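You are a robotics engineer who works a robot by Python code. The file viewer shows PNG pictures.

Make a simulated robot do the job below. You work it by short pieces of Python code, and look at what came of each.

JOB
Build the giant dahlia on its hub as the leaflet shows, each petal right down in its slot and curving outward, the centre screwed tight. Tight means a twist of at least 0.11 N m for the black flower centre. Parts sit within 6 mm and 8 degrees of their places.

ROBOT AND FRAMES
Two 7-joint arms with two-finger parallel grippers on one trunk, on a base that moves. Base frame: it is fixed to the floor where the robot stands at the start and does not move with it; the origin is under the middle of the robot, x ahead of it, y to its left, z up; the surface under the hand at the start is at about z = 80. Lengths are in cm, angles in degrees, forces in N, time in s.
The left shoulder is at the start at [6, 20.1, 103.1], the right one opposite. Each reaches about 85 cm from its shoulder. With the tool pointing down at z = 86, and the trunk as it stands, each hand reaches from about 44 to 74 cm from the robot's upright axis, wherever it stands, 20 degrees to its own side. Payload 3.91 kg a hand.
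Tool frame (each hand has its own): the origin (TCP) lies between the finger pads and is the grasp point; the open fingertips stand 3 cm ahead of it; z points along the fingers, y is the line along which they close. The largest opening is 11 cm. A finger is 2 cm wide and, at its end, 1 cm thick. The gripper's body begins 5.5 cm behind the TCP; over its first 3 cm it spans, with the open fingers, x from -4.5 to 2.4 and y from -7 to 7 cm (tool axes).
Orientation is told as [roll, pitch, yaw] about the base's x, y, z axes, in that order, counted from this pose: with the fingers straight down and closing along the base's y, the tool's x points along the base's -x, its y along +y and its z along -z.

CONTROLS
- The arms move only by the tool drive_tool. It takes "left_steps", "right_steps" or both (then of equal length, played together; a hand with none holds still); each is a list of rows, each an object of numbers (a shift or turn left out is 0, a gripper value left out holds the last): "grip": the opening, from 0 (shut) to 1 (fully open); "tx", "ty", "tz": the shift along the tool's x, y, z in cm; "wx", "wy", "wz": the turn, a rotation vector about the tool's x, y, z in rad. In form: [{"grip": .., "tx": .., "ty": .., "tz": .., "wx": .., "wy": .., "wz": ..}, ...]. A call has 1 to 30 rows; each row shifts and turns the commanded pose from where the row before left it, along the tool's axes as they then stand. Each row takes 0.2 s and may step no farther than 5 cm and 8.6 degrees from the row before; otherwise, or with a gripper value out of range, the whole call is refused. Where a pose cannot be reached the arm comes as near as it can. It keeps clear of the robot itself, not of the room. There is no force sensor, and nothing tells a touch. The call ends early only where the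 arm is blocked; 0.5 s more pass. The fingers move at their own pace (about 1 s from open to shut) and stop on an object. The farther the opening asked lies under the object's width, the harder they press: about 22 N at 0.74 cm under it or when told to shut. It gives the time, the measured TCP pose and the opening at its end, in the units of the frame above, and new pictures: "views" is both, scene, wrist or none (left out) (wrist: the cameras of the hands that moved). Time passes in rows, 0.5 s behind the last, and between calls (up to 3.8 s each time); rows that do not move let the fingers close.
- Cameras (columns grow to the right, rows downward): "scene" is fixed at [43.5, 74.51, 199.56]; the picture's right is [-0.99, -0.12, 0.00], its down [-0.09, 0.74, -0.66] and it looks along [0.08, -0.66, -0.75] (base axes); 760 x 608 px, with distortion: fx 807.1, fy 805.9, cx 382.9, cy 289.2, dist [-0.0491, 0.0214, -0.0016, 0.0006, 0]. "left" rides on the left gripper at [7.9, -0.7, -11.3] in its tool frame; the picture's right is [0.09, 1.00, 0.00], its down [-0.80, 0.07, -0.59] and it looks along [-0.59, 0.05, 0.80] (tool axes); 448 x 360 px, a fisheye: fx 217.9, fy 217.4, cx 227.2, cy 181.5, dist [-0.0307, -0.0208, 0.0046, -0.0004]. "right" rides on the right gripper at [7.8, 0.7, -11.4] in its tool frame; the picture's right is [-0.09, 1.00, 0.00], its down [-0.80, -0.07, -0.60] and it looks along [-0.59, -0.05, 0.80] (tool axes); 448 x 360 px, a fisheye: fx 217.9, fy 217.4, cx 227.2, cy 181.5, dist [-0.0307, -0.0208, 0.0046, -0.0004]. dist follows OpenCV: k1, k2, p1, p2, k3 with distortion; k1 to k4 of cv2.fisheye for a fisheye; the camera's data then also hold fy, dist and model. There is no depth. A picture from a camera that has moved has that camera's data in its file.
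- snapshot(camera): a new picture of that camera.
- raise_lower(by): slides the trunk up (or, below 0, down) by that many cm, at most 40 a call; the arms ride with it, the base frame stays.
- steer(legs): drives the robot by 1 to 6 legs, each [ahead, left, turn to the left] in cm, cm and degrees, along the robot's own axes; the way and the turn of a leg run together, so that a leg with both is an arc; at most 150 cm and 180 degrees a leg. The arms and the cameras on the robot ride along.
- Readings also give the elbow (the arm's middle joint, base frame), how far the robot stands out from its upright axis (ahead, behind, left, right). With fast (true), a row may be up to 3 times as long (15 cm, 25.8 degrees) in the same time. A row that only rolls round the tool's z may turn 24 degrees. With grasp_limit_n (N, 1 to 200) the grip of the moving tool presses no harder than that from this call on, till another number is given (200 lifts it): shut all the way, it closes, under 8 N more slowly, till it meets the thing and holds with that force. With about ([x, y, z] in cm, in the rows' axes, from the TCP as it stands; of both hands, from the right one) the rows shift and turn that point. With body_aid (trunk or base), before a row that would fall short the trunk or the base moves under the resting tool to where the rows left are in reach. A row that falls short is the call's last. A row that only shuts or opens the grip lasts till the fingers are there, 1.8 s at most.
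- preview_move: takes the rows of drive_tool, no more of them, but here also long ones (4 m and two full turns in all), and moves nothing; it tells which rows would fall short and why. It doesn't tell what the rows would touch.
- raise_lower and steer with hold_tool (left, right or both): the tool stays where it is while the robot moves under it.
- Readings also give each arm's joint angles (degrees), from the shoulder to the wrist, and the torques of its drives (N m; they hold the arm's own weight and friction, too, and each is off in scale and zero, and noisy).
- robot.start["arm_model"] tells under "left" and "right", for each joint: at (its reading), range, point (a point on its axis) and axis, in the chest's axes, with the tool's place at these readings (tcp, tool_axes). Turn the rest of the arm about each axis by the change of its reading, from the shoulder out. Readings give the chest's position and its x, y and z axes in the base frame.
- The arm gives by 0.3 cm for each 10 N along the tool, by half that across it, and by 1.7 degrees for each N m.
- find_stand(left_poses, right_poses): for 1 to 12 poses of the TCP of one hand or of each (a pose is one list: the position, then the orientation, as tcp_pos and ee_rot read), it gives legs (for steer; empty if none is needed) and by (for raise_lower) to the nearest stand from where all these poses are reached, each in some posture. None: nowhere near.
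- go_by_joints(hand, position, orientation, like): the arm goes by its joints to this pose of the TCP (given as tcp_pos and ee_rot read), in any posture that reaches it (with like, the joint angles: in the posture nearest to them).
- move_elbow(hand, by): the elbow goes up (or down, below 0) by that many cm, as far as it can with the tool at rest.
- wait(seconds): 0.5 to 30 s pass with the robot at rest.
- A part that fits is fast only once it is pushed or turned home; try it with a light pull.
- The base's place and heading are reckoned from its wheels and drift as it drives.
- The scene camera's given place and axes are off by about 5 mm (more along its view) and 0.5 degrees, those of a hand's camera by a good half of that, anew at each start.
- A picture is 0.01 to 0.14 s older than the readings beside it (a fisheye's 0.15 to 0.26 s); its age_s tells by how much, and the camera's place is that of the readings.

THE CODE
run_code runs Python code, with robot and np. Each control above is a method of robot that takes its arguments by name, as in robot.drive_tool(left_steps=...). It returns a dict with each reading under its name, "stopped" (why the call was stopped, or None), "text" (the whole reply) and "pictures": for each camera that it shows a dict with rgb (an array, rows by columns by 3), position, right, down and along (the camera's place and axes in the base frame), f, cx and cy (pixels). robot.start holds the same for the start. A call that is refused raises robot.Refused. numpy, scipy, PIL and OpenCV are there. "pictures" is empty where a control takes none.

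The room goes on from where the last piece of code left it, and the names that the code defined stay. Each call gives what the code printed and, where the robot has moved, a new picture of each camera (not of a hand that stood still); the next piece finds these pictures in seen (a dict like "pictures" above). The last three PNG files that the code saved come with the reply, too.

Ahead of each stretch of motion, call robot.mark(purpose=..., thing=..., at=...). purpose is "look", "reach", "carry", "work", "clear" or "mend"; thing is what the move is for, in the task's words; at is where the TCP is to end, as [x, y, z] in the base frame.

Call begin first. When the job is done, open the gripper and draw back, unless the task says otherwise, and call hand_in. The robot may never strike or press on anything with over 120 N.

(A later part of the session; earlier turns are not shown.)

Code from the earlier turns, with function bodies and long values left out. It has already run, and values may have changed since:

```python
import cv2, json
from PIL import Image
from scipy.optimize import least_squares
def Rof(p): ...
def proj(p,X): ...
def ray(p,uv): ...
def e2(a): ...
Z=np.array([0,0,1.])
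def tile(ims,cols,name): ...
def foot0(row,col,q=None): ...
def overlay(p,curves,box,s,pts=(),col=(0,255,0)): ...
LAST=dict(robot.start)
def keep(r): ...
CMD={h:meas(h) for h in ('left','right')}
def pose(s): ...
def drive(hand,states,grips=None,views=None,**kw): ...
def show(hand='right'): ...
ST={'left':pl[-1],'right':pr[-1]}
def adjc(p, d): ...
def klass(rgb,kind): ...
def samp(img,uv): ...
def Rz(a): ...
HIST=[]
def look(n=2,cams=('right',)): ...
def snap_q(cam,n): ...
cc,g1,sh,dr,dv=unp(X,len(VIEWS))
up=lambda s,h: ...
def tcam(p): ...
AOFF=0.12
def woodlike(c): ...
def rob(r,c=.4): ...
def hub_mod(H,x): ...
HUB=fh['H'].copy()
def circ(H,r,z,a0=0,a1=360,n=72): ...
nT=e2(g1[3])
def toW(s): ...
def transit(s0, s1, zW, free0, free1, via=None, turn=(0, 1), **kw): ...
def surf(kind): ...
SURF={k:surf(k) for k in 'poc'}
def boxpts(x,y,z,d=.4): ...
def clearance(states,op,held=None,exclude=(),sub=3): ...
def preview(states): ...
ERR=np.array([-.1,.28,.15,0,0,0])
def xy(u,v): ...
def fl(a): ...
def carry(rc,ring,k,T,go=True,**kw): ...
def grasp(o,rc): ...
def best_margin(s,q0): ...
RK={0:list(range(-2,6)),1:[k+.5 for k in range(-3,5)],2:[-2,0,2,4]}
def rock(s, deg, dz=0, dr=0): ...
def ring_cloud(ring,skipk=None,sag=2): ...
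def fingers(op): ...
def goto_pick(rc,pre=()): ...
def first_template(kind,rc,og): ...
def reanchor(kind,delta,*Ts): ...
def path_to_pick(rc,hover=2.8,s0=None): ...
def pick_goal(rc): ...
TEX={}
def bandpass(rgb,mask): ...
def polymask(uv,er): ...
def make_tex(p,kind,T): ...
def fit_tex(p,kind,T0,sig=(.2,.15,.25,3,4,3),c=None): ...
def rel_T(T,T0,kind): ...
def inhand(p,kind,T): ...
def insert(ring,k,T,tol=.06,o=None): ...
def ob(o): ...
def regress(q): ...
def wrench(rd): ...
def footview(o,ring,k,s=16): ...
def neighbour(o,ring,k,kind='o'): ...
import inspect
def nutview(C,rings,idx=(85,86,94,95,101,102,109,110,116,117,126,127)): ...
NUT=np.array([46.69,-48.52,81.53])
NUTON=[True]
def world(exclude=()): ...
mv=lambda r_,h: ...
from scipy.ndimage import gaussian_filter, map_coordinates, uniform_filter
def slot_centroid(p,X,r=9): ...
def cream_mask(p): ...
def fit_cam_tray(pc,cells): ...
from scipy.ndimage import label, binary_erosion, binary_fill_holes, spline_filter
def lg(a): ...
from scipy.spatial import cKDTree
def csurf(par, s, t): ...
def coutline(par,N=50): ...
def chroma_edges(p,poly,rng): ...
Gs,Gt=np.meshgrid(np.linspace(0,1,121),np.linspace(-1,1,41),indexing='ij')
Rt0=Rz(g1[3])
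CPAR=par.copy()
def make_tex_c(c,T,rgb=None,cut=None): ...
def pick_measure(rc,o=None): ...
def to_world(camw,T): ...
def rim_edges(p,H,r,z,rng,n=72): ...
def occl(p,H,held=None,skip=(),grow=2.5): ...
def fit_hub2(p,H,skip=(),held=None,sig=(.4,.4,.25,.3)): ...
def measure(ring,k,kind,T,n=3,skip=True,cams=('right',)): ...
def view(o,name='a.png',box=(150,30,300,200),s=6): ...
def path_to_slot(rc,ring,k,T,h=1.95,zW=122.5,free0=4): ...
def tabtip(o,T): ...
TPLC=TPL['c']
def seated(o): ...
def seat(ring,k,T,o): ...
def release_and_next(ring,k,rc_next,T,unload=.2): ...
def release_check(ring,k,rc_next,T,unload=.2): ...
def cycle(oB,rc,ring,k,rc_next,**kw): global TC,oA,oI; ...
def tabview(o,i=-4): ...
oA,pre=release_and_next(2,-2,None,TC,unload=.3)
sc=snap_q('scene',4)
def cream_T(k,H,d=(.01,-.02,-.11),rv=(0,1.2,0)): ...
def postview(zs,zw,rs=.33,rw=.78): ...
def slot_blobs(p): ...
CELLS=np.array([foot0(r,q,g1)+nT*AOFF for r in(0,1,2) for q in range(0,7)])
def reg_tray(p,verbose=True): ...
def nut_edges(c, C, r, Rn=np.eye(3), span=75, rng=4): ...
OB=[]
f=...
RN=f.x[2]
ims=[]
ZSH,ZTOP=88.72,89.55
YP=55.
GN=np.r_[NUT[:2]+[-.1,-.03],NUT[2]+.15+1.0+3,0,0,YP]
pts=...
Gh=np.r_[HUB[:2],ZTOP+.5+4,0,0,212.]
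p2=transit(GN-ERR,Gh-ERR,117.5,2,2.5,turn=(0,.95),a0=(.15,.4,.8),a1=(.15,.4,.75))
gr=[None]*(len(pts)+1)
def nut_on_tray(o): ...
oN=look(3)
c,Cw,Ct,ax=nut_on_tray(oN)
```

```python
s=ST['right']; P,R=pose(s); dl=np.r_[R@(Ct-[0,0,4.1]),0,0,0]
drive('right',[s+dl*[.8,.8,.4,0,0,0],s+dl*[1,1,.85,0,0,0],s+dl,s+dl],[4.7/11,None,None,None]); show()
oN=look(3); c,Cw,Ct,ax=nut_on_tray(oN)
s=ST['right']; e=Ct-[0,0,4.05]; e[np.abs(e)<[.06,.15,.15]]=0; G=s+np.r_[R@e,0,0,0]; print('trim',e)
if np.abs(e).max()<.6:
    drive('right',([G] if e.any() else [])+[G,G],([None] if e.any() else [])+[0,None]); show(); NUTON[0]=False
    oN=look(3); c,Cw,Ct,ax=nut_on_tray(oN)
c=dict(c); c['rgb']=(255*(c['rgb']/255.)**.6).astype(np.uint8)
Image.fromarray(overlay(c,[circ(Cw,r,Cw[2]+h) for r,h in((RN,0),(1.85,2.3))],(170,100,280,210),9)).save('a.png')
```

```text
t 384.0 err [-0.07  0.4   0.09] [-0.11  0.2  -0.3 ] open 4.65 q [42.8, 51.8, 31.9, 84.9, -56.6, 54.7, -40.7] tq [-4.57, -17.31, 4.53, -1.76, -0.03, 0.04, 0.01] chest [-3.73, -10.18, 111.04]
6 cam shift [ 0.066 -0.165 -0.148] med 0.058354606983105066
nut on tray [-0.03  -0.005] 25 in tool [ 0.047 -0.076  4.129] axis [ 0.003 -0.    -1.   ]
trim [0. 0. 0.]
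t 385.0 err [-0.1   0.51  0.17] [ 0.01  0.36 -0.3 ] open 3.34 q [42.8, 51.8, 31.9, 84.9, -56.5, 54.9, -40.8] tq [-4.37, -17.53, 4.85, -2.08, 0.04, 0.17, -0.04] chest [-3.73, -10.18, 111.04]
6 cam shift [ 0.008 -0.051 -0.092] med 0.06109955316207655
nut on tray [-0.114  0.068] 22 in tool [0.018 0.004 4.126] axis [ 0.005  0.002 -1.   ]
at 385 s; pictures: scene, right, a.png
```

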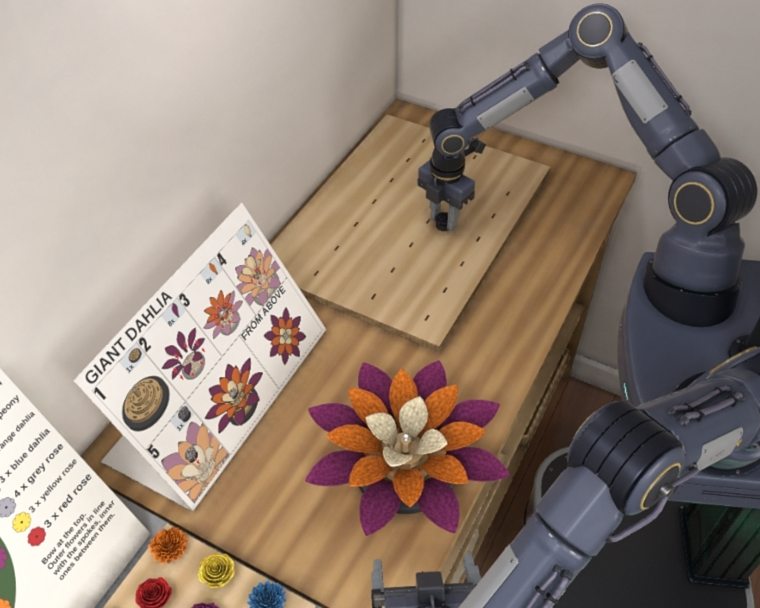

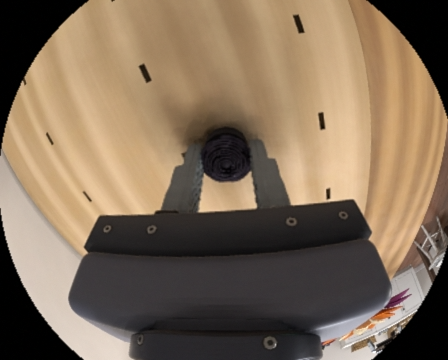

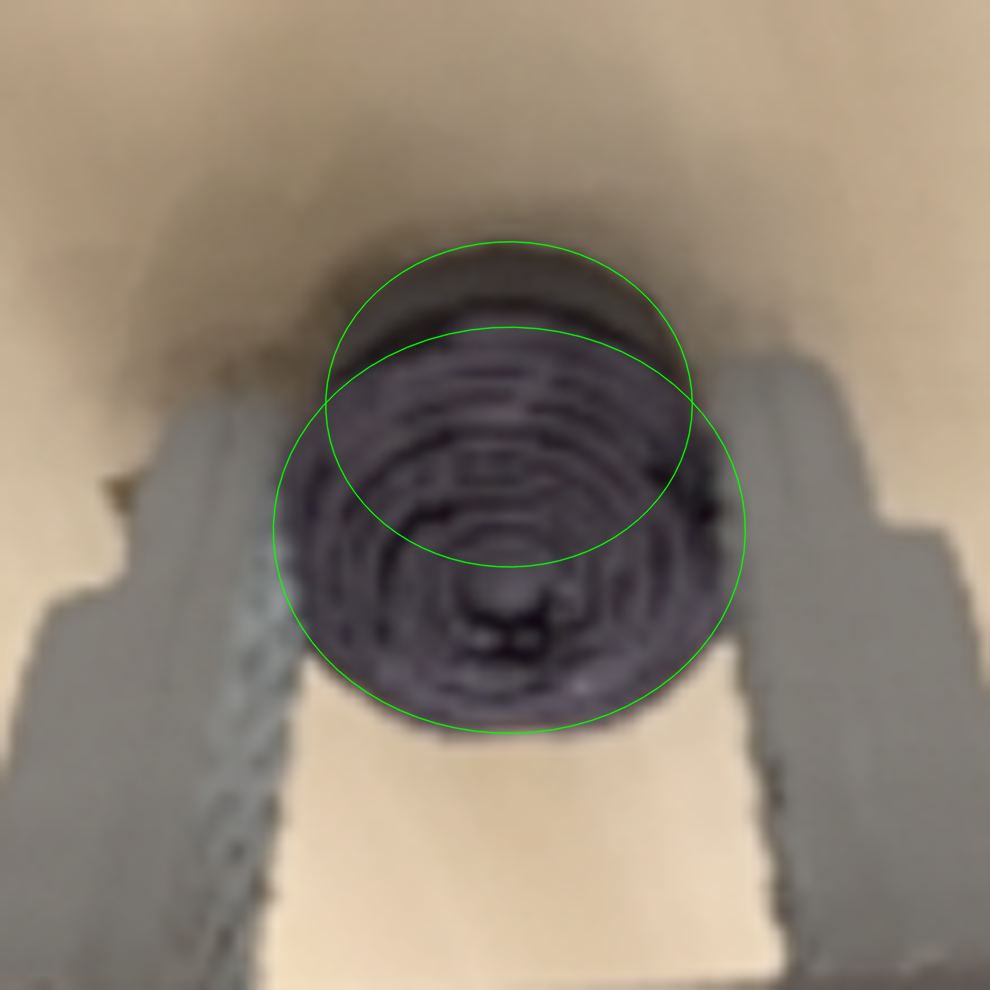

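```python
CN=Ct.copy(); IN0=len(HIST)-1
Xc,refc=TEX['c']; Sg=csurf(CPAR,Gs,Gt); Nn_=np.cross(np.gradient(Sg,axis=0),np.gradient(Sg,axis=1)); Nn_/=np.linalg.norm(Nn_,axis=-1)[...,None]+1e-9; Nn_*=np.sign(Nn_[60,20,2])
NC=Nn_.reshape(-1,3)[cKDTree(Sg.reshape(-1,3)).query(Xc)[1]]; SGD=Sg[Sg[...,2]>1.5]; NGD=Nn_[Sg[...,2]>1.5]
def hand_mask(p,op,nut=None):
    c=tcam(p); m=np.zeros((360,448),np.uint8); m[205:]=1
    for sg in(1,-1):
        for B in(boxpts((-1.1,1.1),(op/2-.05,op/2+1.15),(0,3.05),.5),boxpts((-1.1,1.1),(op/2,op/2+1.9),(-5.5,1.3),.5)):
            cv2.fillPoly(m,[np.round(cv2.convexHull(proj(c,B*[1,sg,1]).astype(np.float32))[:,0]).astype(np.int32)],1)
    if nut is not None:
        B=np.r_[circ(nut,1.65,nut[2]),circ(nut,2.,nut[2]-2.3),circ(nut,1,nut[2]-3)]
        cv2.fillPoly(m,[np.round(cv2.convexHull(proj(c,B).astype(np.float32))[:,0]).astype(np.int32)],1)
    return cv2.distanceTransform(1-m,cv2.DIST_L2,3)>2
def fit_hub3(p,H,free,ks=None,sig=(.5,.5,.4,3.),search=True):
    ks=RK[2] if ks is None else ks; x=np.zeros(7); sg=np.r_[sig,[.15]*3]; cmk=klass(cv2.GaussianBlur(p['rgb'],(0,0),.7),'c')|(p['rgb'].min(2)>200)
    def setup(Hn,pa):
        S=[]
        for k in ks:
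            T=cream_T(k,Hn); vd=T[1].T@(pa['position']-T[0]); dv=vd-SGD; vis=(dv*NGD).sum(1)/np.linalg.norm(dv,axis=1)>.3
            if vis.sum()<300: continue
            m=np.zeros((360,448),np.uint8); cv2.fillPoly(m,[np.round(cv2.convexHull(proj(pa,T[0]+SGD[vis]@T[1].T).astype(np.float32))[:,0]).astype(np.int32)],1)
            m=binary_erosion(m>0,iterations=2)&free&binary_erosion(cmk,iterations=1); m2=binary_erosion(m,iterations=2); uv=np.round(proj(pa,T[0]+Xc@T[1].T)).astype(int)
            dv=vd-Xc; ok=((dv*NC).sum(1)/np.linalg.norm(dv,axis=1)>.45)&m2[uv[:,1].clip(0,359),uv[:,0].clip(0,447)]
            if ok.sum()>250: S.append((k,spline_filter(bandpass(p['rgb'],m)),Xc[ok],refc[ok]))
        return S
    def vals(S,x):
        Hn=hub_mod(H,x); pa=adjc(p,np.r_[0,0,0,x[4:]]); out=[]
        for k,bs,X,ref in S:
            T=cream_T(k,Hn); uv=proj(pa,T[0]+X@T[1].T); out.append(map_coordinates(bs,[uv[:,1],uv[:,0]],order=3,prefilter=False))
        return out
    ncc=lambda S,x:[float(np.corrcoef(v,s[3])[0,1]) for v,s in zip(vals(S,x),S)]
    if search:
        S=setup(H,p); S2=[(k,b,X[::4],r[::4]) for k,b,X,r in S]
        cand=[np.r_[a,b,0,an,0,0,0] for a in np.arange(-.48,.5,.12) for b in np.arange(-.48,.5,.12) for an in((0,) if search is True else search)]; x=cand[int(np.argmax([np.mean(ncc(S2,q)) for q in cand]))]
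    for it in range(2):
        S=setup(hub_mod(H,x),adjc(p,np.r_[0,0,0,x[4:]]))
        f=least_squares(lambda x:np.r_[np.concatenate([rob(v/v.std()-s[3]/s[3].std(),.6)/2.5 for v,s in zip(vals(S,x),S)]),x/sg],x,x_scale=sg); x=f.x
    return dict(x=x,H=hub_mod(H,x),ncc=np.round(ncc(S,x),2),n=[len(s[3]) for s in S],sd=np.sqrt(np.diag(np.linalg.inv(f.jac.T@f.jac))),cam=adjc(p,np.r_[0,0,0,x[4:]]))
for i in (160,162,164,167,169,171,173,174,175):
    o=HIST[i]
    if 'fh' not in o: continue
    ks=[2,4] if i<164 else [2,4,0]
    fh=fit_hub3(adjc(o['right'],cc['right']),HUB,hand_mask(o['right'],o['rd']['right_opening']),ks=ks)
    tgt=lambda fh:Rof(fh['cam'])@(np.r_[fh['H'][:2],fh['H'][5]+3.65]-fh['cam']['position'])
    print(i,fh['x'].round(2),fh['ncc'],fh['n'],'| rim',o['fh']['x'][:4].round(2),'diff',(Rof(fh['cam']).T@(tgt(fh)-tgt(o['fh']))).round(2))
```

```text
160 [ 0.09 -0.18 -0.06 -0.18  0.01  0.03  0.03] [0.93 0.93] [1120, 2804] | rim [ 0.03 -0.16  0.09  0.12] diff [ 0.05 -0.03 -0.15]
162 [ 0.08 -0.04 -0.11 -0.14 -0.01  0.03  0.03] [0.93 0.93] [1257, 2788] | rim [ 0.03 -0.01 -0.01  0.04] diff [ 0.06 -0.03 -0.11]
164 [ 0.11 -0.11  0.01 -0.29  0.03  0.06  0.06] [0.91 0.92 0.96] [1257, 2837, 2721] | rim [ 0.1  -0.1   0.05  0.05] diff [ 0.01 -0.03 -0.04]
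167 [-0.1  -0.07 -0.16 -0.23 -0.03 -0.08 -0.09] [0.94 0.96 0.93] [2252, 2806, 2902] | rim [-0.05 -0.03 -0.08  0.  ] diff [-0.02 -0.05 -0.08]
169 [-0.04 -0.16 -0.17 -0.36 -0.06 -0.12 -0.13] [0.93 0.95 0.94] [2341, 2841, 2959] | rim [ 0.04 -0.11 -0.13  0.  ] diff [-0.03 -0.05 -0.04]
171 [ 0.02 -0.1   0.01 -0.29  0.   -0.05 -0.05] [0.94 0.95 0.93] [2293, 2806, 2886] | rim [ 0.03 -0.14 -0.06 -0.  ] diff [0.   0.03 0.07]
173 [-0.16 -0.11 -0.26 -0.14 -0.04 -0.02 -0.03] [0.93 0.96 0.94] [2311, 2716, 2980] | rim [-0.15 -0.05 -0.23 -0.  ] diff [-0.   -0.05 -0.04]
174 [-0.12 -0.08 -0.13 -0.24 -0.09 -0.01 -0.02] [0.92 0.95 0.93] [2453, 2761, 3014] | rim [-0.11  0.01 -0.13 -0.  ] diff [-0.   -0.07 -0.01]
175 [-0.2  -0.08 -0.01 -0.18 -0.08  0.01 -0.  ] [0.92 0.95 0.94] [2428, 2755, 3008] | rim [-0.19 -0.08 -0.1   0.  ] diff [-0.    0.01  0.09]
at 385 s; pictures: none, as the robot has not moved
```

```python
Y0=215.; Gh=np.r_[HUB[:2],ZTOP+.8+CN[2],0,0,Y0]
pts=transit(ST['right'],Gh-ERR,119.5,2,2.5,turn=(0,.95),a0=(.1,.3,.7),a1=(.15,.4,.75))
nutS=np.r_[circ([0,0],1.65,0,n=24),circ([0,0],1.65,1,n=24),circ([0,0],1.9,2.3,n=24),circ([0,0],.8,0,n=12),[[0,0,0]]]; SURF['n']=nutS+Z*1.25
TN=(CN+[0,0,1.25],np.diag([1.,-1,-1])); print(len(pts),clearance(pts,3.4,('n',TN))); pv=preview(pts); print(pv)
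if 'every row' in pv:
    robot.mark(purpose='carry',thing='black flower centre',at=fl(up(Gh,-1)[:3]))
    drive('right',pts+[pts[-1]]*2); show()
def nut_inhand(p,C0):
    c=tcam(p); c['rgb']=p['rgb']; Rn=np.diag([1.,-1,-1]); Nn,nn,pt,ok=nut_edges(c,C0,RN,Rn,span=55,rng=3)
    f=least_squares(lambda x:np.r_[rob(((proj(c,C0+x+Nn[ok]*RN)-pt[ok])*nn[ok]).sum(1),.3)/.3,x/[.2,.1,.03]],np.zeros(3)); return f.x,int(ok.sum())
def mnut(search=True,name='a.png',H0=None):
    o=look(3); p=o['right']; free=hand_mask(p,LAST['right_opening'],CN); fh=fit_hub3(adjc(p,cc['right']),HUB if H0 is None else H0,free,search=search)
    ct=tcam(p); Rw=Rof(fh['cam']).T@Rof(ct); Cw=fh['cam']['position']+Rw@(CN-ct['position']); H=fh['H']; dz=H[5]-85.9
    d=Cw-np.r_[H[:2],ZSH+dz]; dx,n=nut_inhand(p,CN); r,F,rr=wrench(LAST)
    print('hub',fh['x'][:4].round(2),fh['ncc'],'| nut over shoulder',d.round(2),'axis',np.degrees(-Rw[:2,2]).round(1),'| rim shift',dx.round(2),n,'| F',F.round(1),'tq7',LAST['right_joint torques'][6],'q7',LAST['right_joint angles'][6],'op',LAST['right_opening'])
    o.update(fh=fh,d=d,dx=dx,F=F)
    cv=[proj(fh['cam'],circ(H,r,z+dz)) for r,z in((2.93,85.9),(.75,85.9))]+[proj(ct,circ(CN,RN,CN[2]))]+[proj(fh['cam'],T[0]+TPLC[0]@T[1].T) for T in [cream_T(k,H) for k in RK[2]]]
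    q=dict(p); q['rgb']=(255*(p['rgb']/255.)**.7).astype(np.uint8)
    if name: Image.fromarray(overlay(q,cv,(140,50,310,210),6)).save(name)
    return o
oM=mnut()
```

```text
27 {'petal-post': (0.1, 25.0), 'petal-hub(2, -2)': (0.9, 22.3), 'hand-hub(2, -2)': (1.4, 26.0), 'hand-hub(2, 0)': (1.5, 26.0), 'petal-hub(2, 0)': (1.7, 26.0)}
every row is in reach
t 391.7 err [0.15 0.3  0.03] [ 0.   0.  -0.2] open 3.34 q [-21.5, 86.5, 53.7, 43.6, -70.2, 85.8, -154.1] tq [-5.47, -20.97, 4.63, -1.18, 0.08, 0.08, -0.06] chest [-3.68, -10.14, 111.06]
hub [-0.12 -0.2  -0.03 -0.24] [0.92 0.91] | nut over shoulder [0.29 0.24 1.59] axis [ 0.1 -0.1] | rim shift [-0.01  0.02 -0.  ] 21 | F [ 0.   0.1 -0.4] tq7 -0.06 q7 -154.1 op 3.34
at 392 s; pictures: scene, right, a.png
```

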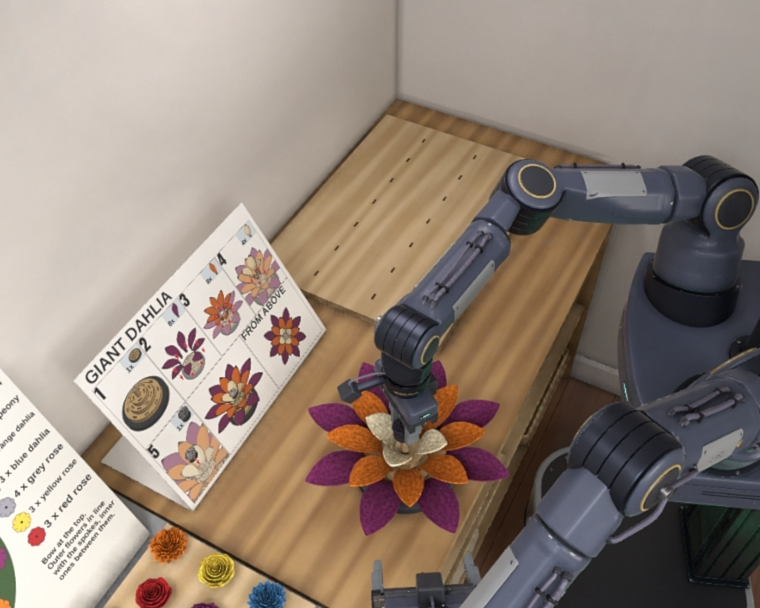

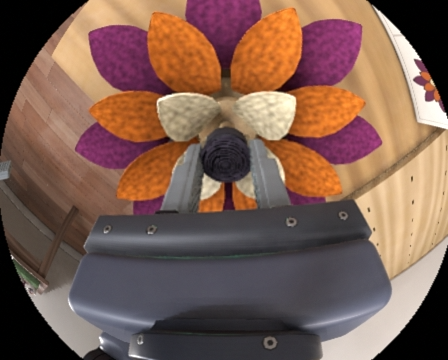

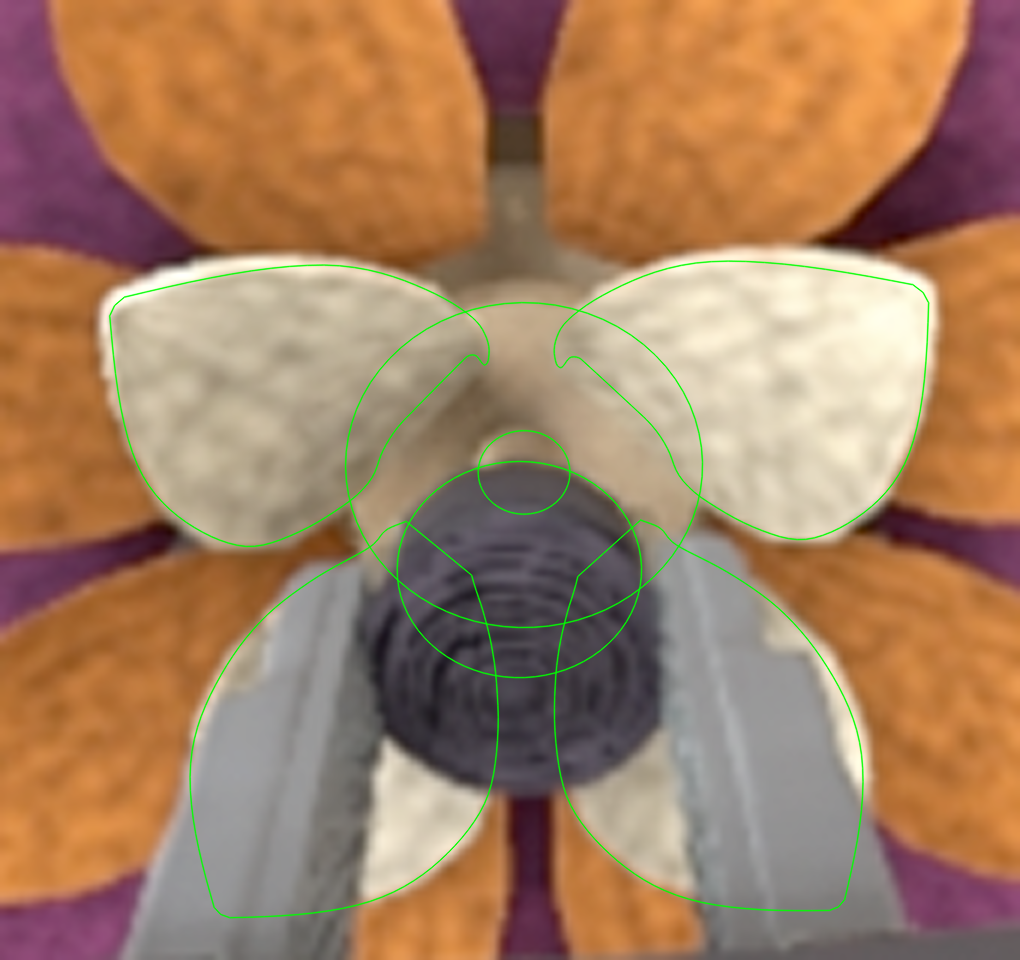

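```python
s=ST['right']; G=s+np.r_[-oM['d'][:2],1.08-oM['d'][2],0,0,0]
drive('right',[s+(G-s)*[.8,.8,.4,0,0,0],G,G,G]); oM=mnut()
```

```text
hub [-0.2  -0.02 -0.09 -0.33] [0.93 0.9 ] | nut over shoulder [ 0.02 -0.08  1.13] axis [ 0.1 -0. ] | rim shift [-0.    0.02 -0.  ] 23 | F [ 0.1 -0.1 -0.3] tq7 -0.04 q7 -153.2 op 3.34
at 393 s; pictures: scene, right, a.png
```

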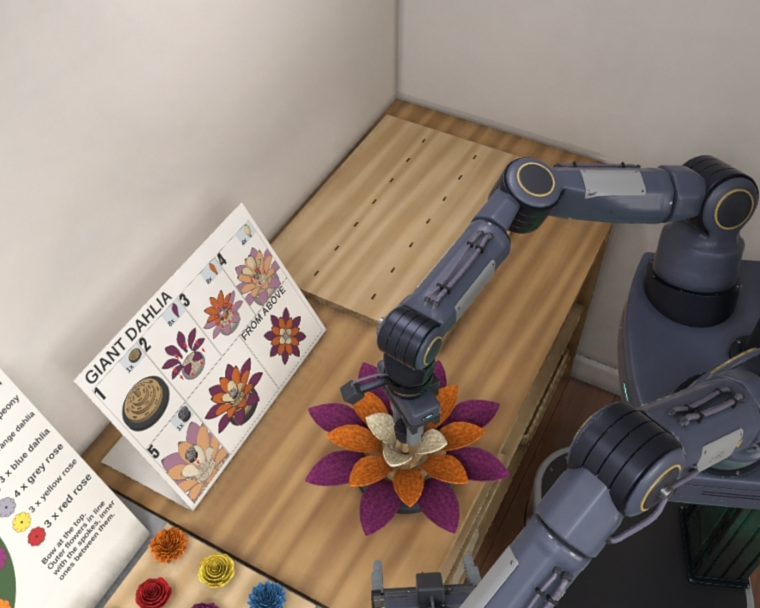

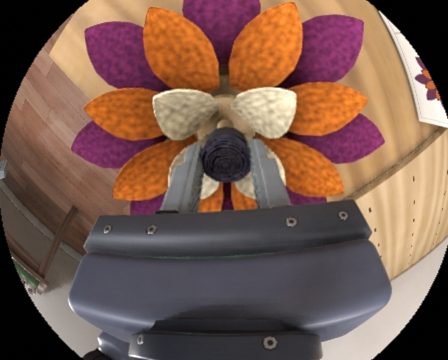

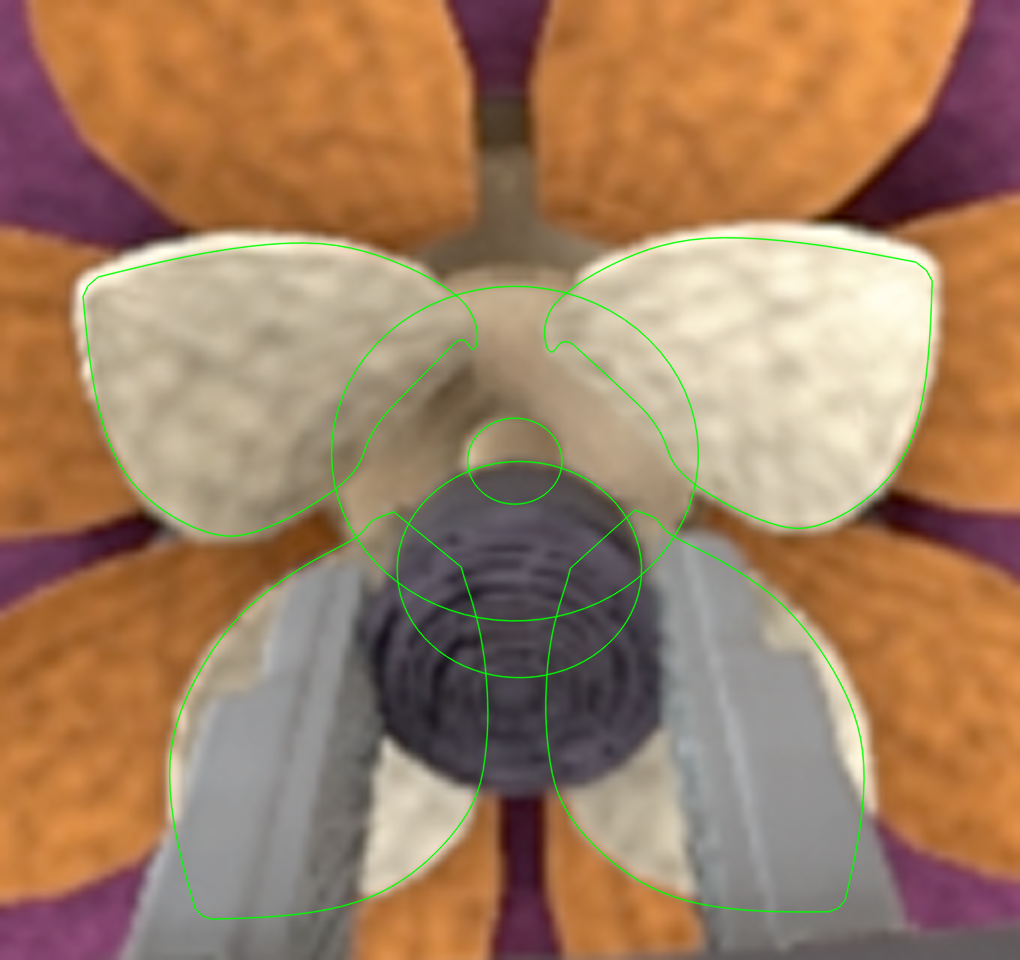

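```python
s=ST['right']; G=s+np.r_[-.01,.06,-.62,0,0,0]
drive('right',[s+(G-s)*[1,1,.4,0,0,0],s+(G-s)*[1,1,.8,0,0,0],G,G,G]); oM=mnut(); print(ST['right'])
```

```text
hub [-0.15  0.05 -0.09 -0.09] [0.92 0.9 ] | nut over shoulder [ 0.05 -0.02  0.56] axis [ 0.1 -0.2] | rim shift [-0.03  0.01  0.  ] 23 | F [ 1.   1.4 -0.6] tq7 -0.05 q7 -153.0 op 3.34
[ 48.544   7.497  93.191   0.      0.    215.   ]
at 394 s; pictures: scene, right, a.png
```

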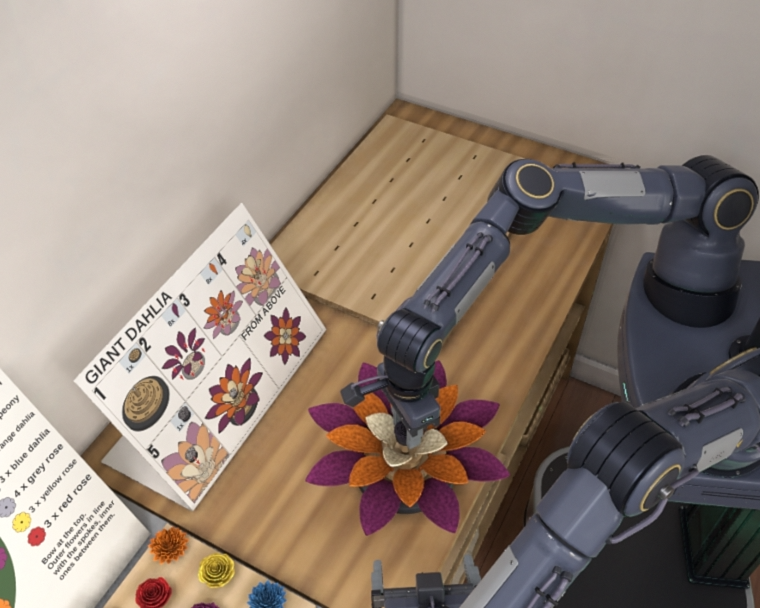

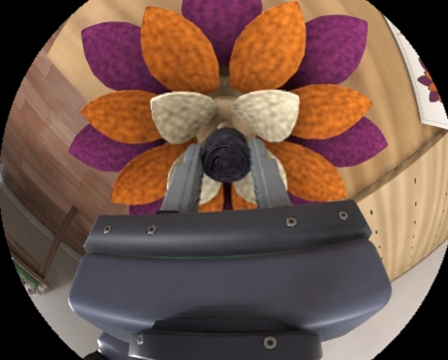

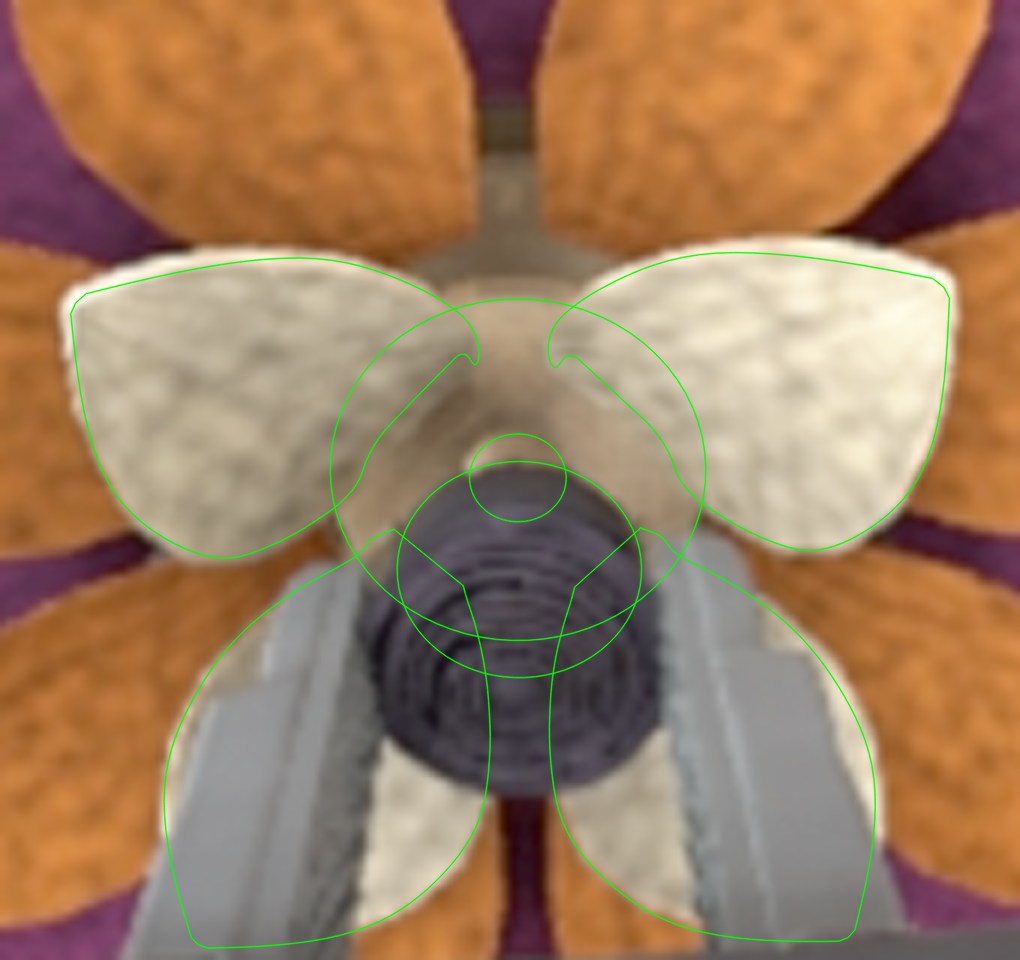

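```python
s=ST['right']; G=s+np.r_[.02,.03,-.3,0,0,0]
drive('right',[(s+G)/2,G,G,G]); oM=mnut(); print(ST['right'])
```

```text
hub [-0.14 -0.06 -0.14 -0.13] [0.92 0.91] | nut over shoulder [ 0.02 -0.01  0.43] axis [ 0.2 -0.2] | rim shift [ 0.   -0.01  0.  ] 22 | F [-1.1 -0.2  4.1] tq7 -0.01 q7 -153.3 op 3.34
[ 48.564   7.527  92.891   0.      0.    215.   ]
at 395 s; pictures: scene, a.png
```

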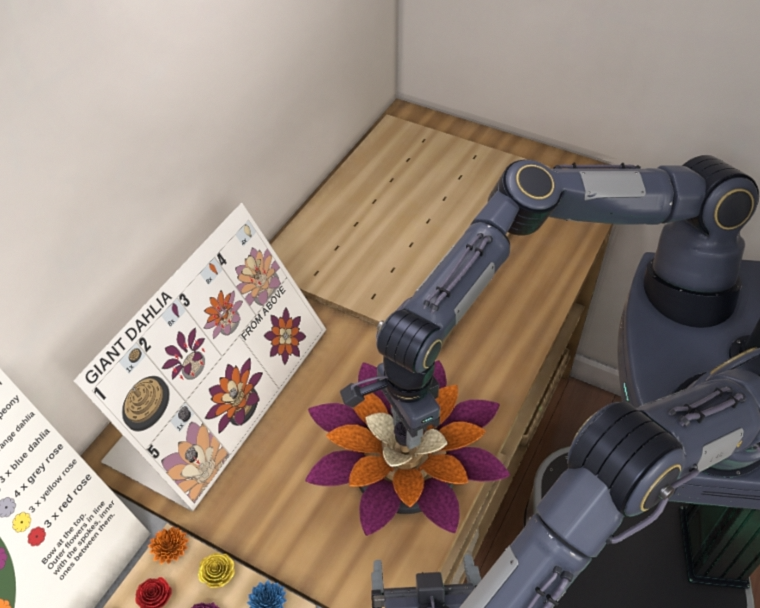

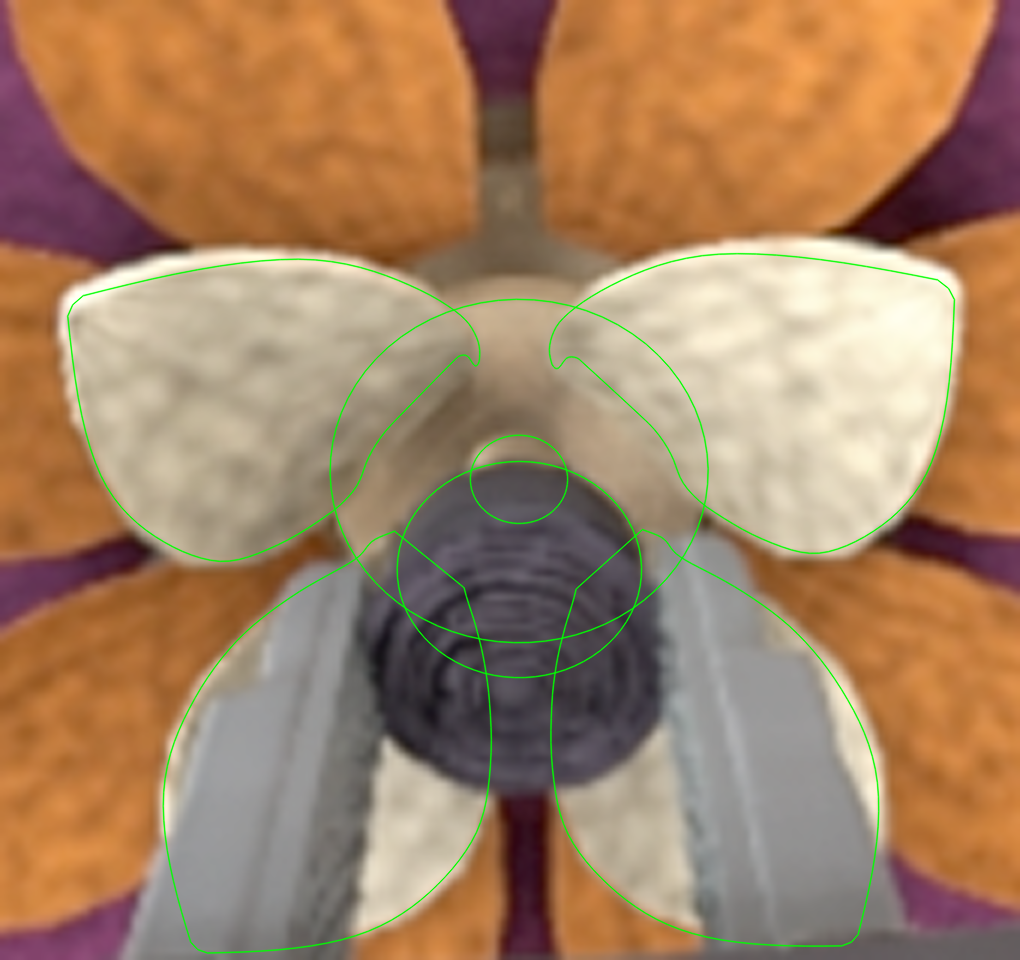

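```python
def turn(deg,dz=0,step=18,dxy=(0,0),**kw):
    # clockwise seen from above; the first row carries the small shift, the rest only roll
    s=ST['right'].copy(); P,R=pose(s); t=R.T@np.r_[dxy,dz]; sg=np.sign(deg); first=min(abs(deg),7); rest=abs(deg)-first; n=int(np.ceil(rest/step))
    rows=[dict(tx=float(t[0]),ty=float(t[1]),tz=float(t[2]),wz=float(np.radians(sg*first)))]+[dict(wz=float(np.radians(sg*rest/n)))for i in range(n)]+[dict(tz=0.)]
    r=keep(robot.drive_tool(right_steps=rows,**kw))
    if r['stopped']: print('STOPPED',r['text']); return r
    s[:3]+=np.r_[dxy,dz]; s[5]-=deg; ST['right']=s; CMD['right']=pose(s); return r
robot.mark(purpose='work',thing='black flower centre',at=fl(up(ST['right'],-.3)[:3]))
LOG=[(0,oM['d'][2],oM['F'][2],LAST['right_joint torques'][6])]
r=turn(90,-.06,grasp_limit_n=12); show(); oM=mnut()
```

```text
t 396.2 err [0.18 0.46 0.35] [ 0.16  0.11 -0.1 ] open 3.37 q [-22.1, 85.6, 47.6, 45.0, -65.0, 82.1, -64.3] tq [-3.55, -19.11, 3.31, -1.68, -0.3, 0.57, 0.02] chest [-3.71, -9.93, 111.29]
hub [-0.11  0.1  -0.19 -2.78] [0.9  0.92] | nut over shoulder [-0.02 -0.03  0.45] axis [ 0.  -0.2] | rim shift [ 0.   -0.04 -0.  ] 30 | F [-0.4  2.7  3.3] tq7 0.02 q7 -64.3 op 3.37
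at 396 s; pictures: scene, right, a.png
```

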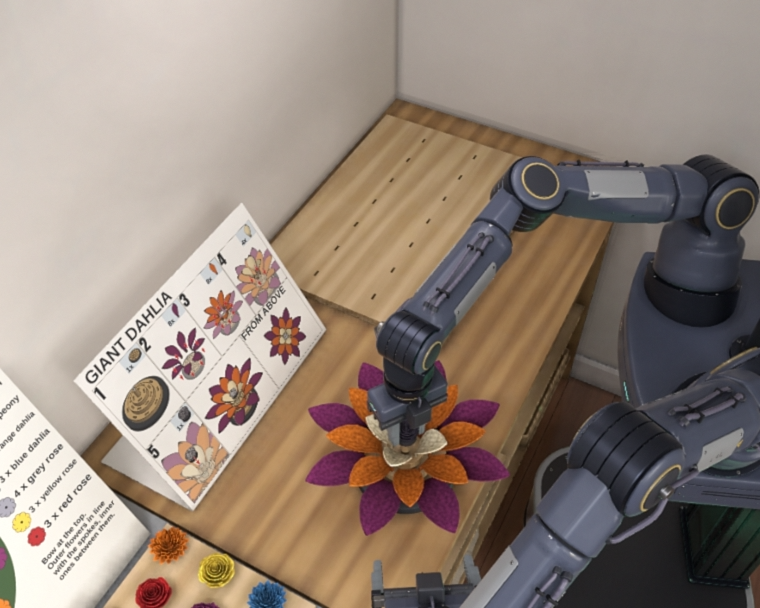

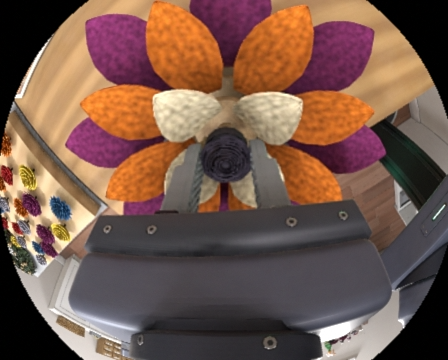

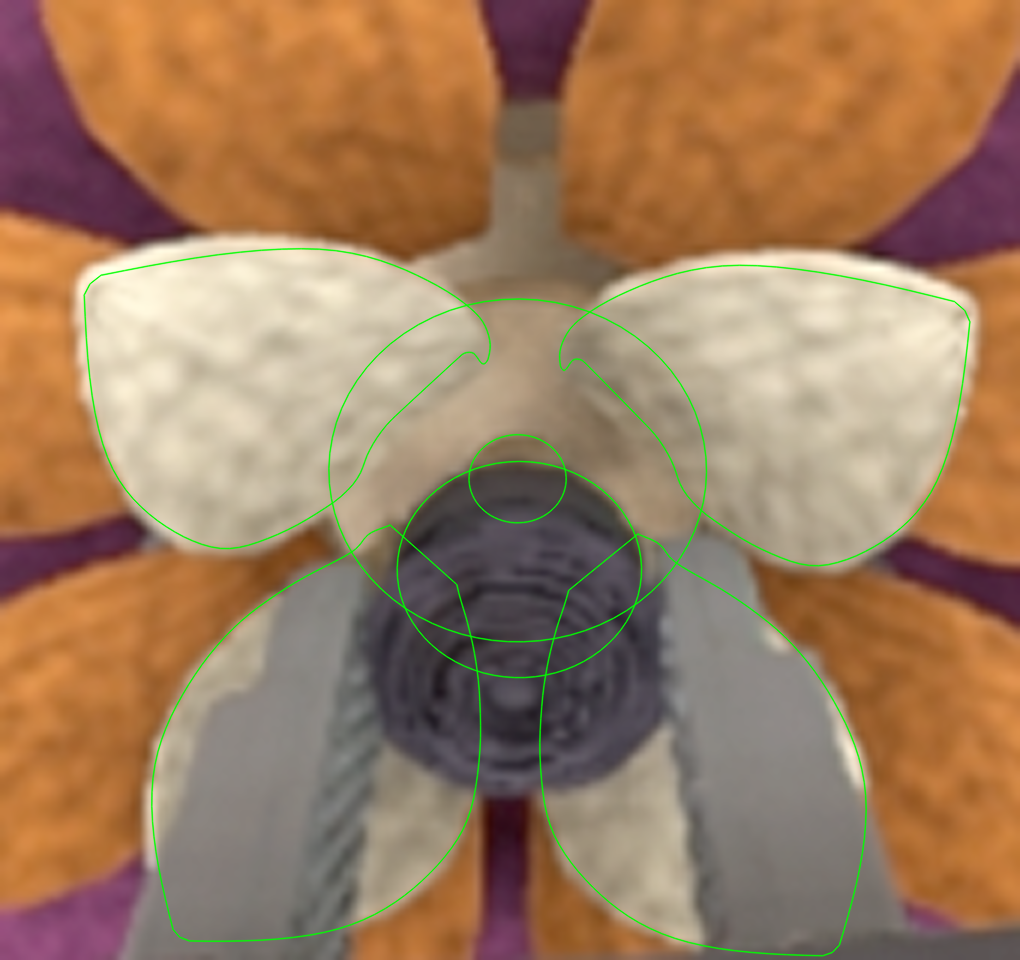

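```python
oM2=mnut(name=None)
sc2=snap_q('scene',4); scc=adjc(sc2,cc['scene'])
def topview(p,z,C,R=19,s=20):
    g=np.arange(-R,R,1/s); X,Y=np.meshgrid(g,-g); uv=proj(p,np.c_[C[0]+X.ravel(),C[1]+Y.ravel(),np.full(X.size,z)])
    return cv2.remap(p['rgb'],uv[:,0].reshape(X.shape).astype(np.float32),uv[:,1].reshape(X.shape).astype(np.float32),cv2.INTER_CUBIC)
def hub_scene(p0,p1,guess=0):
    # planar motion of the purple petals between two scene pictures
    c=adjc(p0,cc['scene']); m=klass(p0['rgb'],'p'); v,u=np.where(cv2.dilate(m.astype(np.uint8),np.ones((5,5),np.uint8))>0); D=ray(c,np.c_[u,v]); X=c['position']+D*((88.8-c['position'][2])/D[:,2])[:,None]
    rr=np.linalg.norm(X[:,:2]-HUB[:2],axis=1); ok=(rr>11)&(rr<19.5)&(v>440); X=X[ok]; ch=lambda p:gaussian_filter((p['rgb'][...,2].astype(float)-p['rgb'][...,1])/(p['rgb'].astype(float).sum(2)+10),1.)
    a,b=ch(p0)[v[ok],u[ok]],ch(p1)
    def rs(x):
        W=(X-np.r_[HUB[:2],0])@Rz(x[2]).T+np.r_[HUB[:2]+x[:2],0]; uv=proj(c,W); return rob(map_coordinates(b,[uv[:,1],uv[:,0]],order=1)-a,.04)
    g=np.arange(-20,20.1,2)+guess; x0=[0,0,g[np.argmin([np.sum(rs([0,0,t])**2) for t in g])]]
    f=least_squares(rs,x0,diff_step=None,x_scale=[.1,.1,.3]); return f.x
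print('hub by scene',hub_scene(sc,sc2))
ims=[]
for o in (HIST[IN0],HIST[-4],HIST[-3],HIST[-1]):
    q=o['right']['rgb'][122:190,192:262].astype(float); q=np.clip(q/np.percentile(q[25:50,20:50],98)*.8,0,1)**.8; ims.append(cv2.resize((q*255).astype(np.uint8),None,fx=7,fy=7,interpolation=cv2.INTER_CUBIC))
tile(ims,2,'a.png')
```

```text
hub [-0.11  0.1  -0.19 -2.78] [0.9  0.92] | nut over shoulder [-0.02 -0.03  0.45] axis [ 0.  -0.2] | rim shift [ 0.   -0.04 -0.  ] 30 | F [-0.4  2.7  3.3] tq7 0.02 q7 -64.3 op 3.37
hub by scene [-0.001 -0.006 -0.026]
at 396 s; pictures: a.png
```

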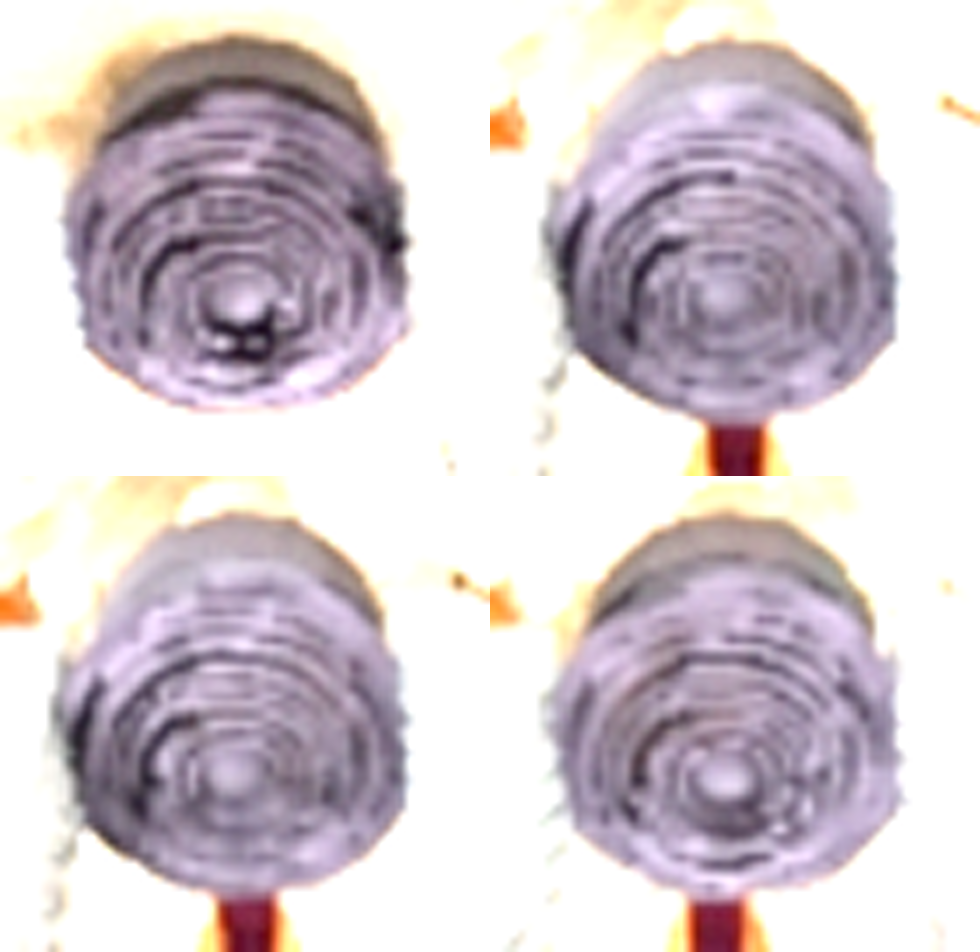

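```python
exec(inspect.getsource(turn).replace("+[dict(tz=0.)]","+[dict(tz=0.),dict(tz=0.)]"))
r=turn(90,-.06,dxy=(0,.03)); oM=mnut(); print(hub_scene(sc,snap_q('scene',2)))
if abs(LAST['right_joint torques'][6])<.1:
    r=turn(90,float(np.clip((oM['F'][2]-6)*.025,-.2,0))); oM=mnut(); print(hub_scene(sc,snap_q('scene',2)))
show(); print(ST['right'])
```

```text
hub [ 0.08  0.01  0.03 -0.81] [0.89 0.92] | nut over shoulder [-0.03  0.03  0.2 ] axis [-0.4 -0.4] | rim shift [-0.03 -0.03 -0.01] 31 | F [4.3 3.7 5.1] tq7 0.03 q7 23.9 op 3.37
[-0.001 -0.006 -0.022]
hub [-0.   -0.13 -0.05 -1.65] [0.92 0.91] | nut over shoulder [0.01 0.06 0.23] axis [-0.3  0.1] | rim shift [-0.07 -0.07 -0.  ] 12 | F [ 3.1 -1.   3.4] tq7 0.01 q7 111.4 op 3.37
[-0.002 -0.006 -0.019]
t 399.5 err [0.15 0.3  0.37] [ 0.15 -0.39 -0.2 ] open 3.37 q [-28.1, 80.8, 28.0, 45.4, -45.8, 75.4, 111.4] tq [-6.19, -18.06, 3.83, -1.41, 0.69, 0.23, 0.01] chest [-3.65, -10.14, 110.92]
[ 48.564   7.557  92.748   0.      0.    -55.   ]
at 400 s; pictures: scene, right, a.png
```

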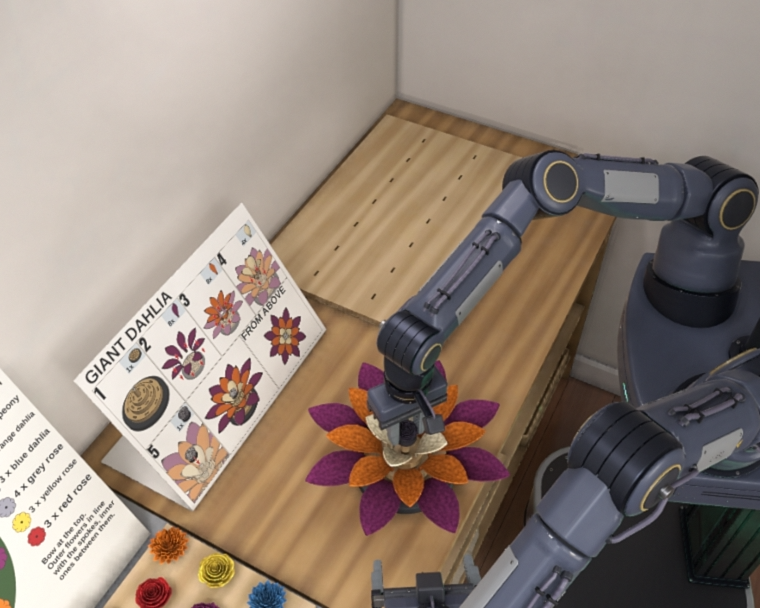

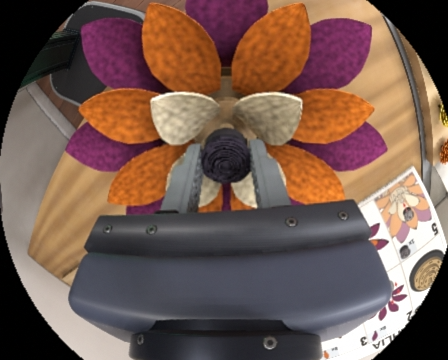

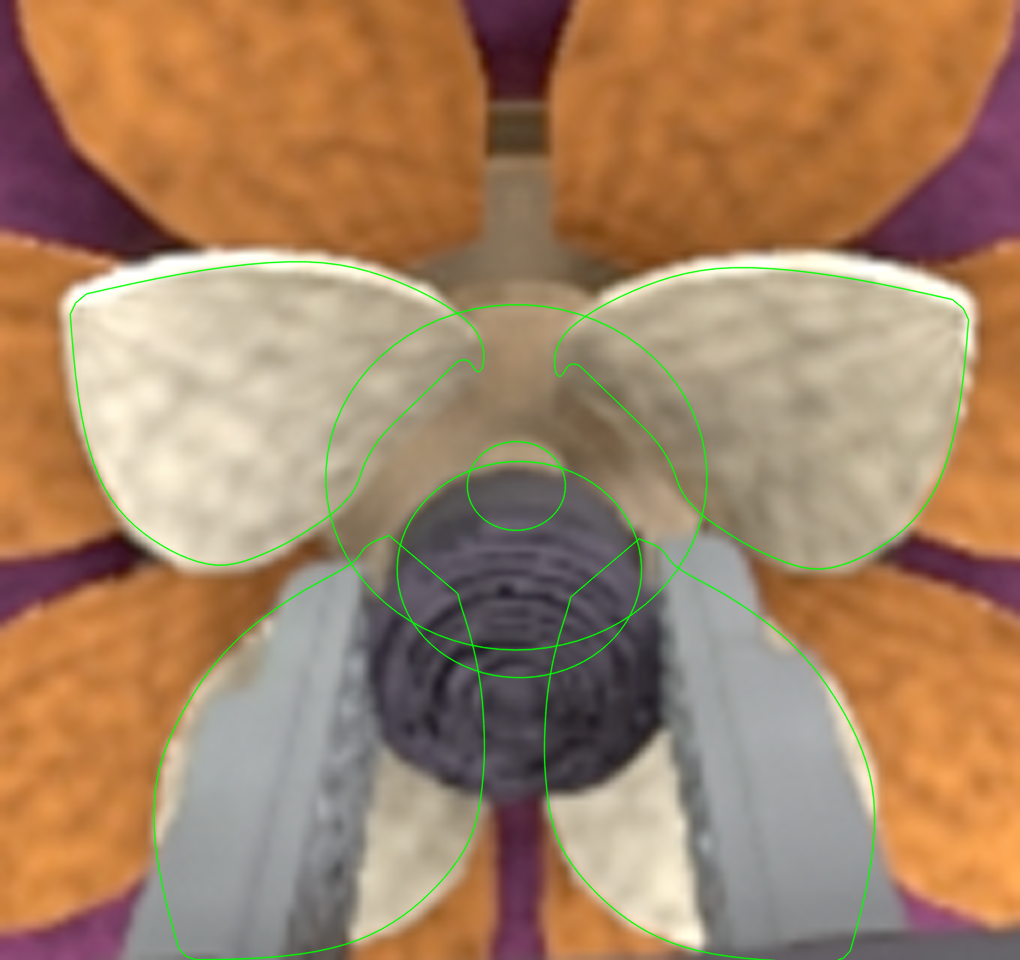

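```python
r=turn(52,-.06,dxy=(.04,0)); oM=mnut(); show(); print(hub_scene(sc,snap_q('scene',2)))
S0=ST['right'].copy()
for dzz in(0,.4):
  for op in(4.0,4.2,4.4):
    print(dzz,op,clearance([np.r_[HUB[:2],ZSH+oM['d'][2]+CN[2]-.1+dzz,0,0,y] for y in np.arange(-15,80,6)],op,sub=1,exclude=()))
```

```text
hub [-0.1  -0.06 -0.06 -1.13] [0.92 0.92 0.89 0.91] | nut over shoulder [0.02 0.04 0.21] axis [0.5 0.3] | rim shift [-0.08 -0.02 -0.  ] 20 | F [-1.1 -0.   4.3] tq7 0.0 q7 160.9 op 3.37
t 400.8 err [0.09 0.3  0.4 ] [-0.32  0.31 -0.1 ] open 3.37 q [-30.2, 80.5, 22.0, 44.3, -39.4, 74.5, 160.9] tq [-4.38, -18.73, 2.23, -3.25, -0.15, -0.04, 0.0] chest [-3.68, -9.98, 111.07]
[-0.    -0.007 -0.014]
0 4.0 {'hand-hub(2, 2)': (0.5, 2.0), 'hand-hub(2, -2)': (0.5, 2.0), 'hand-hub(2, 0)': (0.5, 6.0), 'hand-hub(2, 4)': (0.5, 6.0), 'hand-post': (2.1, 15.0)}
0 4.2 {'hand-hub(2, 2)': (0.4, 3.0), 'hand-hub(2, -2)': (0.4, 3.0), 'hand-hub(2, 0)': (0.5, 13.0), 'hand-hub(2, 4)': (0.5, 13.0)}
0 4.4 {'hand-hub(2, 2)': (0.4, 9.0), 'hand-hub(2, -2)': (0.4, 9.0), 'hand-hub(2, 0)': (0.4, 12.0), 'hand-hub(2, 4)': (0.4, 12.0)}
0.4 4.0 {'hand-hub(2, 2)': (0.8, 10.0), 'hand-hub(2, -2)': (0.8, 10.0), 'hand-hub(2, 0)': (0.8, 12.0), 'hand-hub(2, 4)': (0.8, 12.0), 'hand-post': (2.0, 0.0)}
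0.4 4.2 {'hand-hub(2, 2)': (0.7, 9.0), 'hand-hub(2, -2)': (0.7, 9.0), 'hand-hub(2, 0)': (0.7, 6.0), 'hand-hub(2, 4)': (0.7, 6.0)}
0.4 4.4 {'hand-hub(2, 2)': (0.6, 9.0), 'hand-hub(2, -2)': (0.6, 9.0), 'hand-hub(2, 0)': (0.6, 6.0), 'hand-hub(2, 4)': (0.6, 6.0)}
at 401 s; pictures: scene, right, a.png
```

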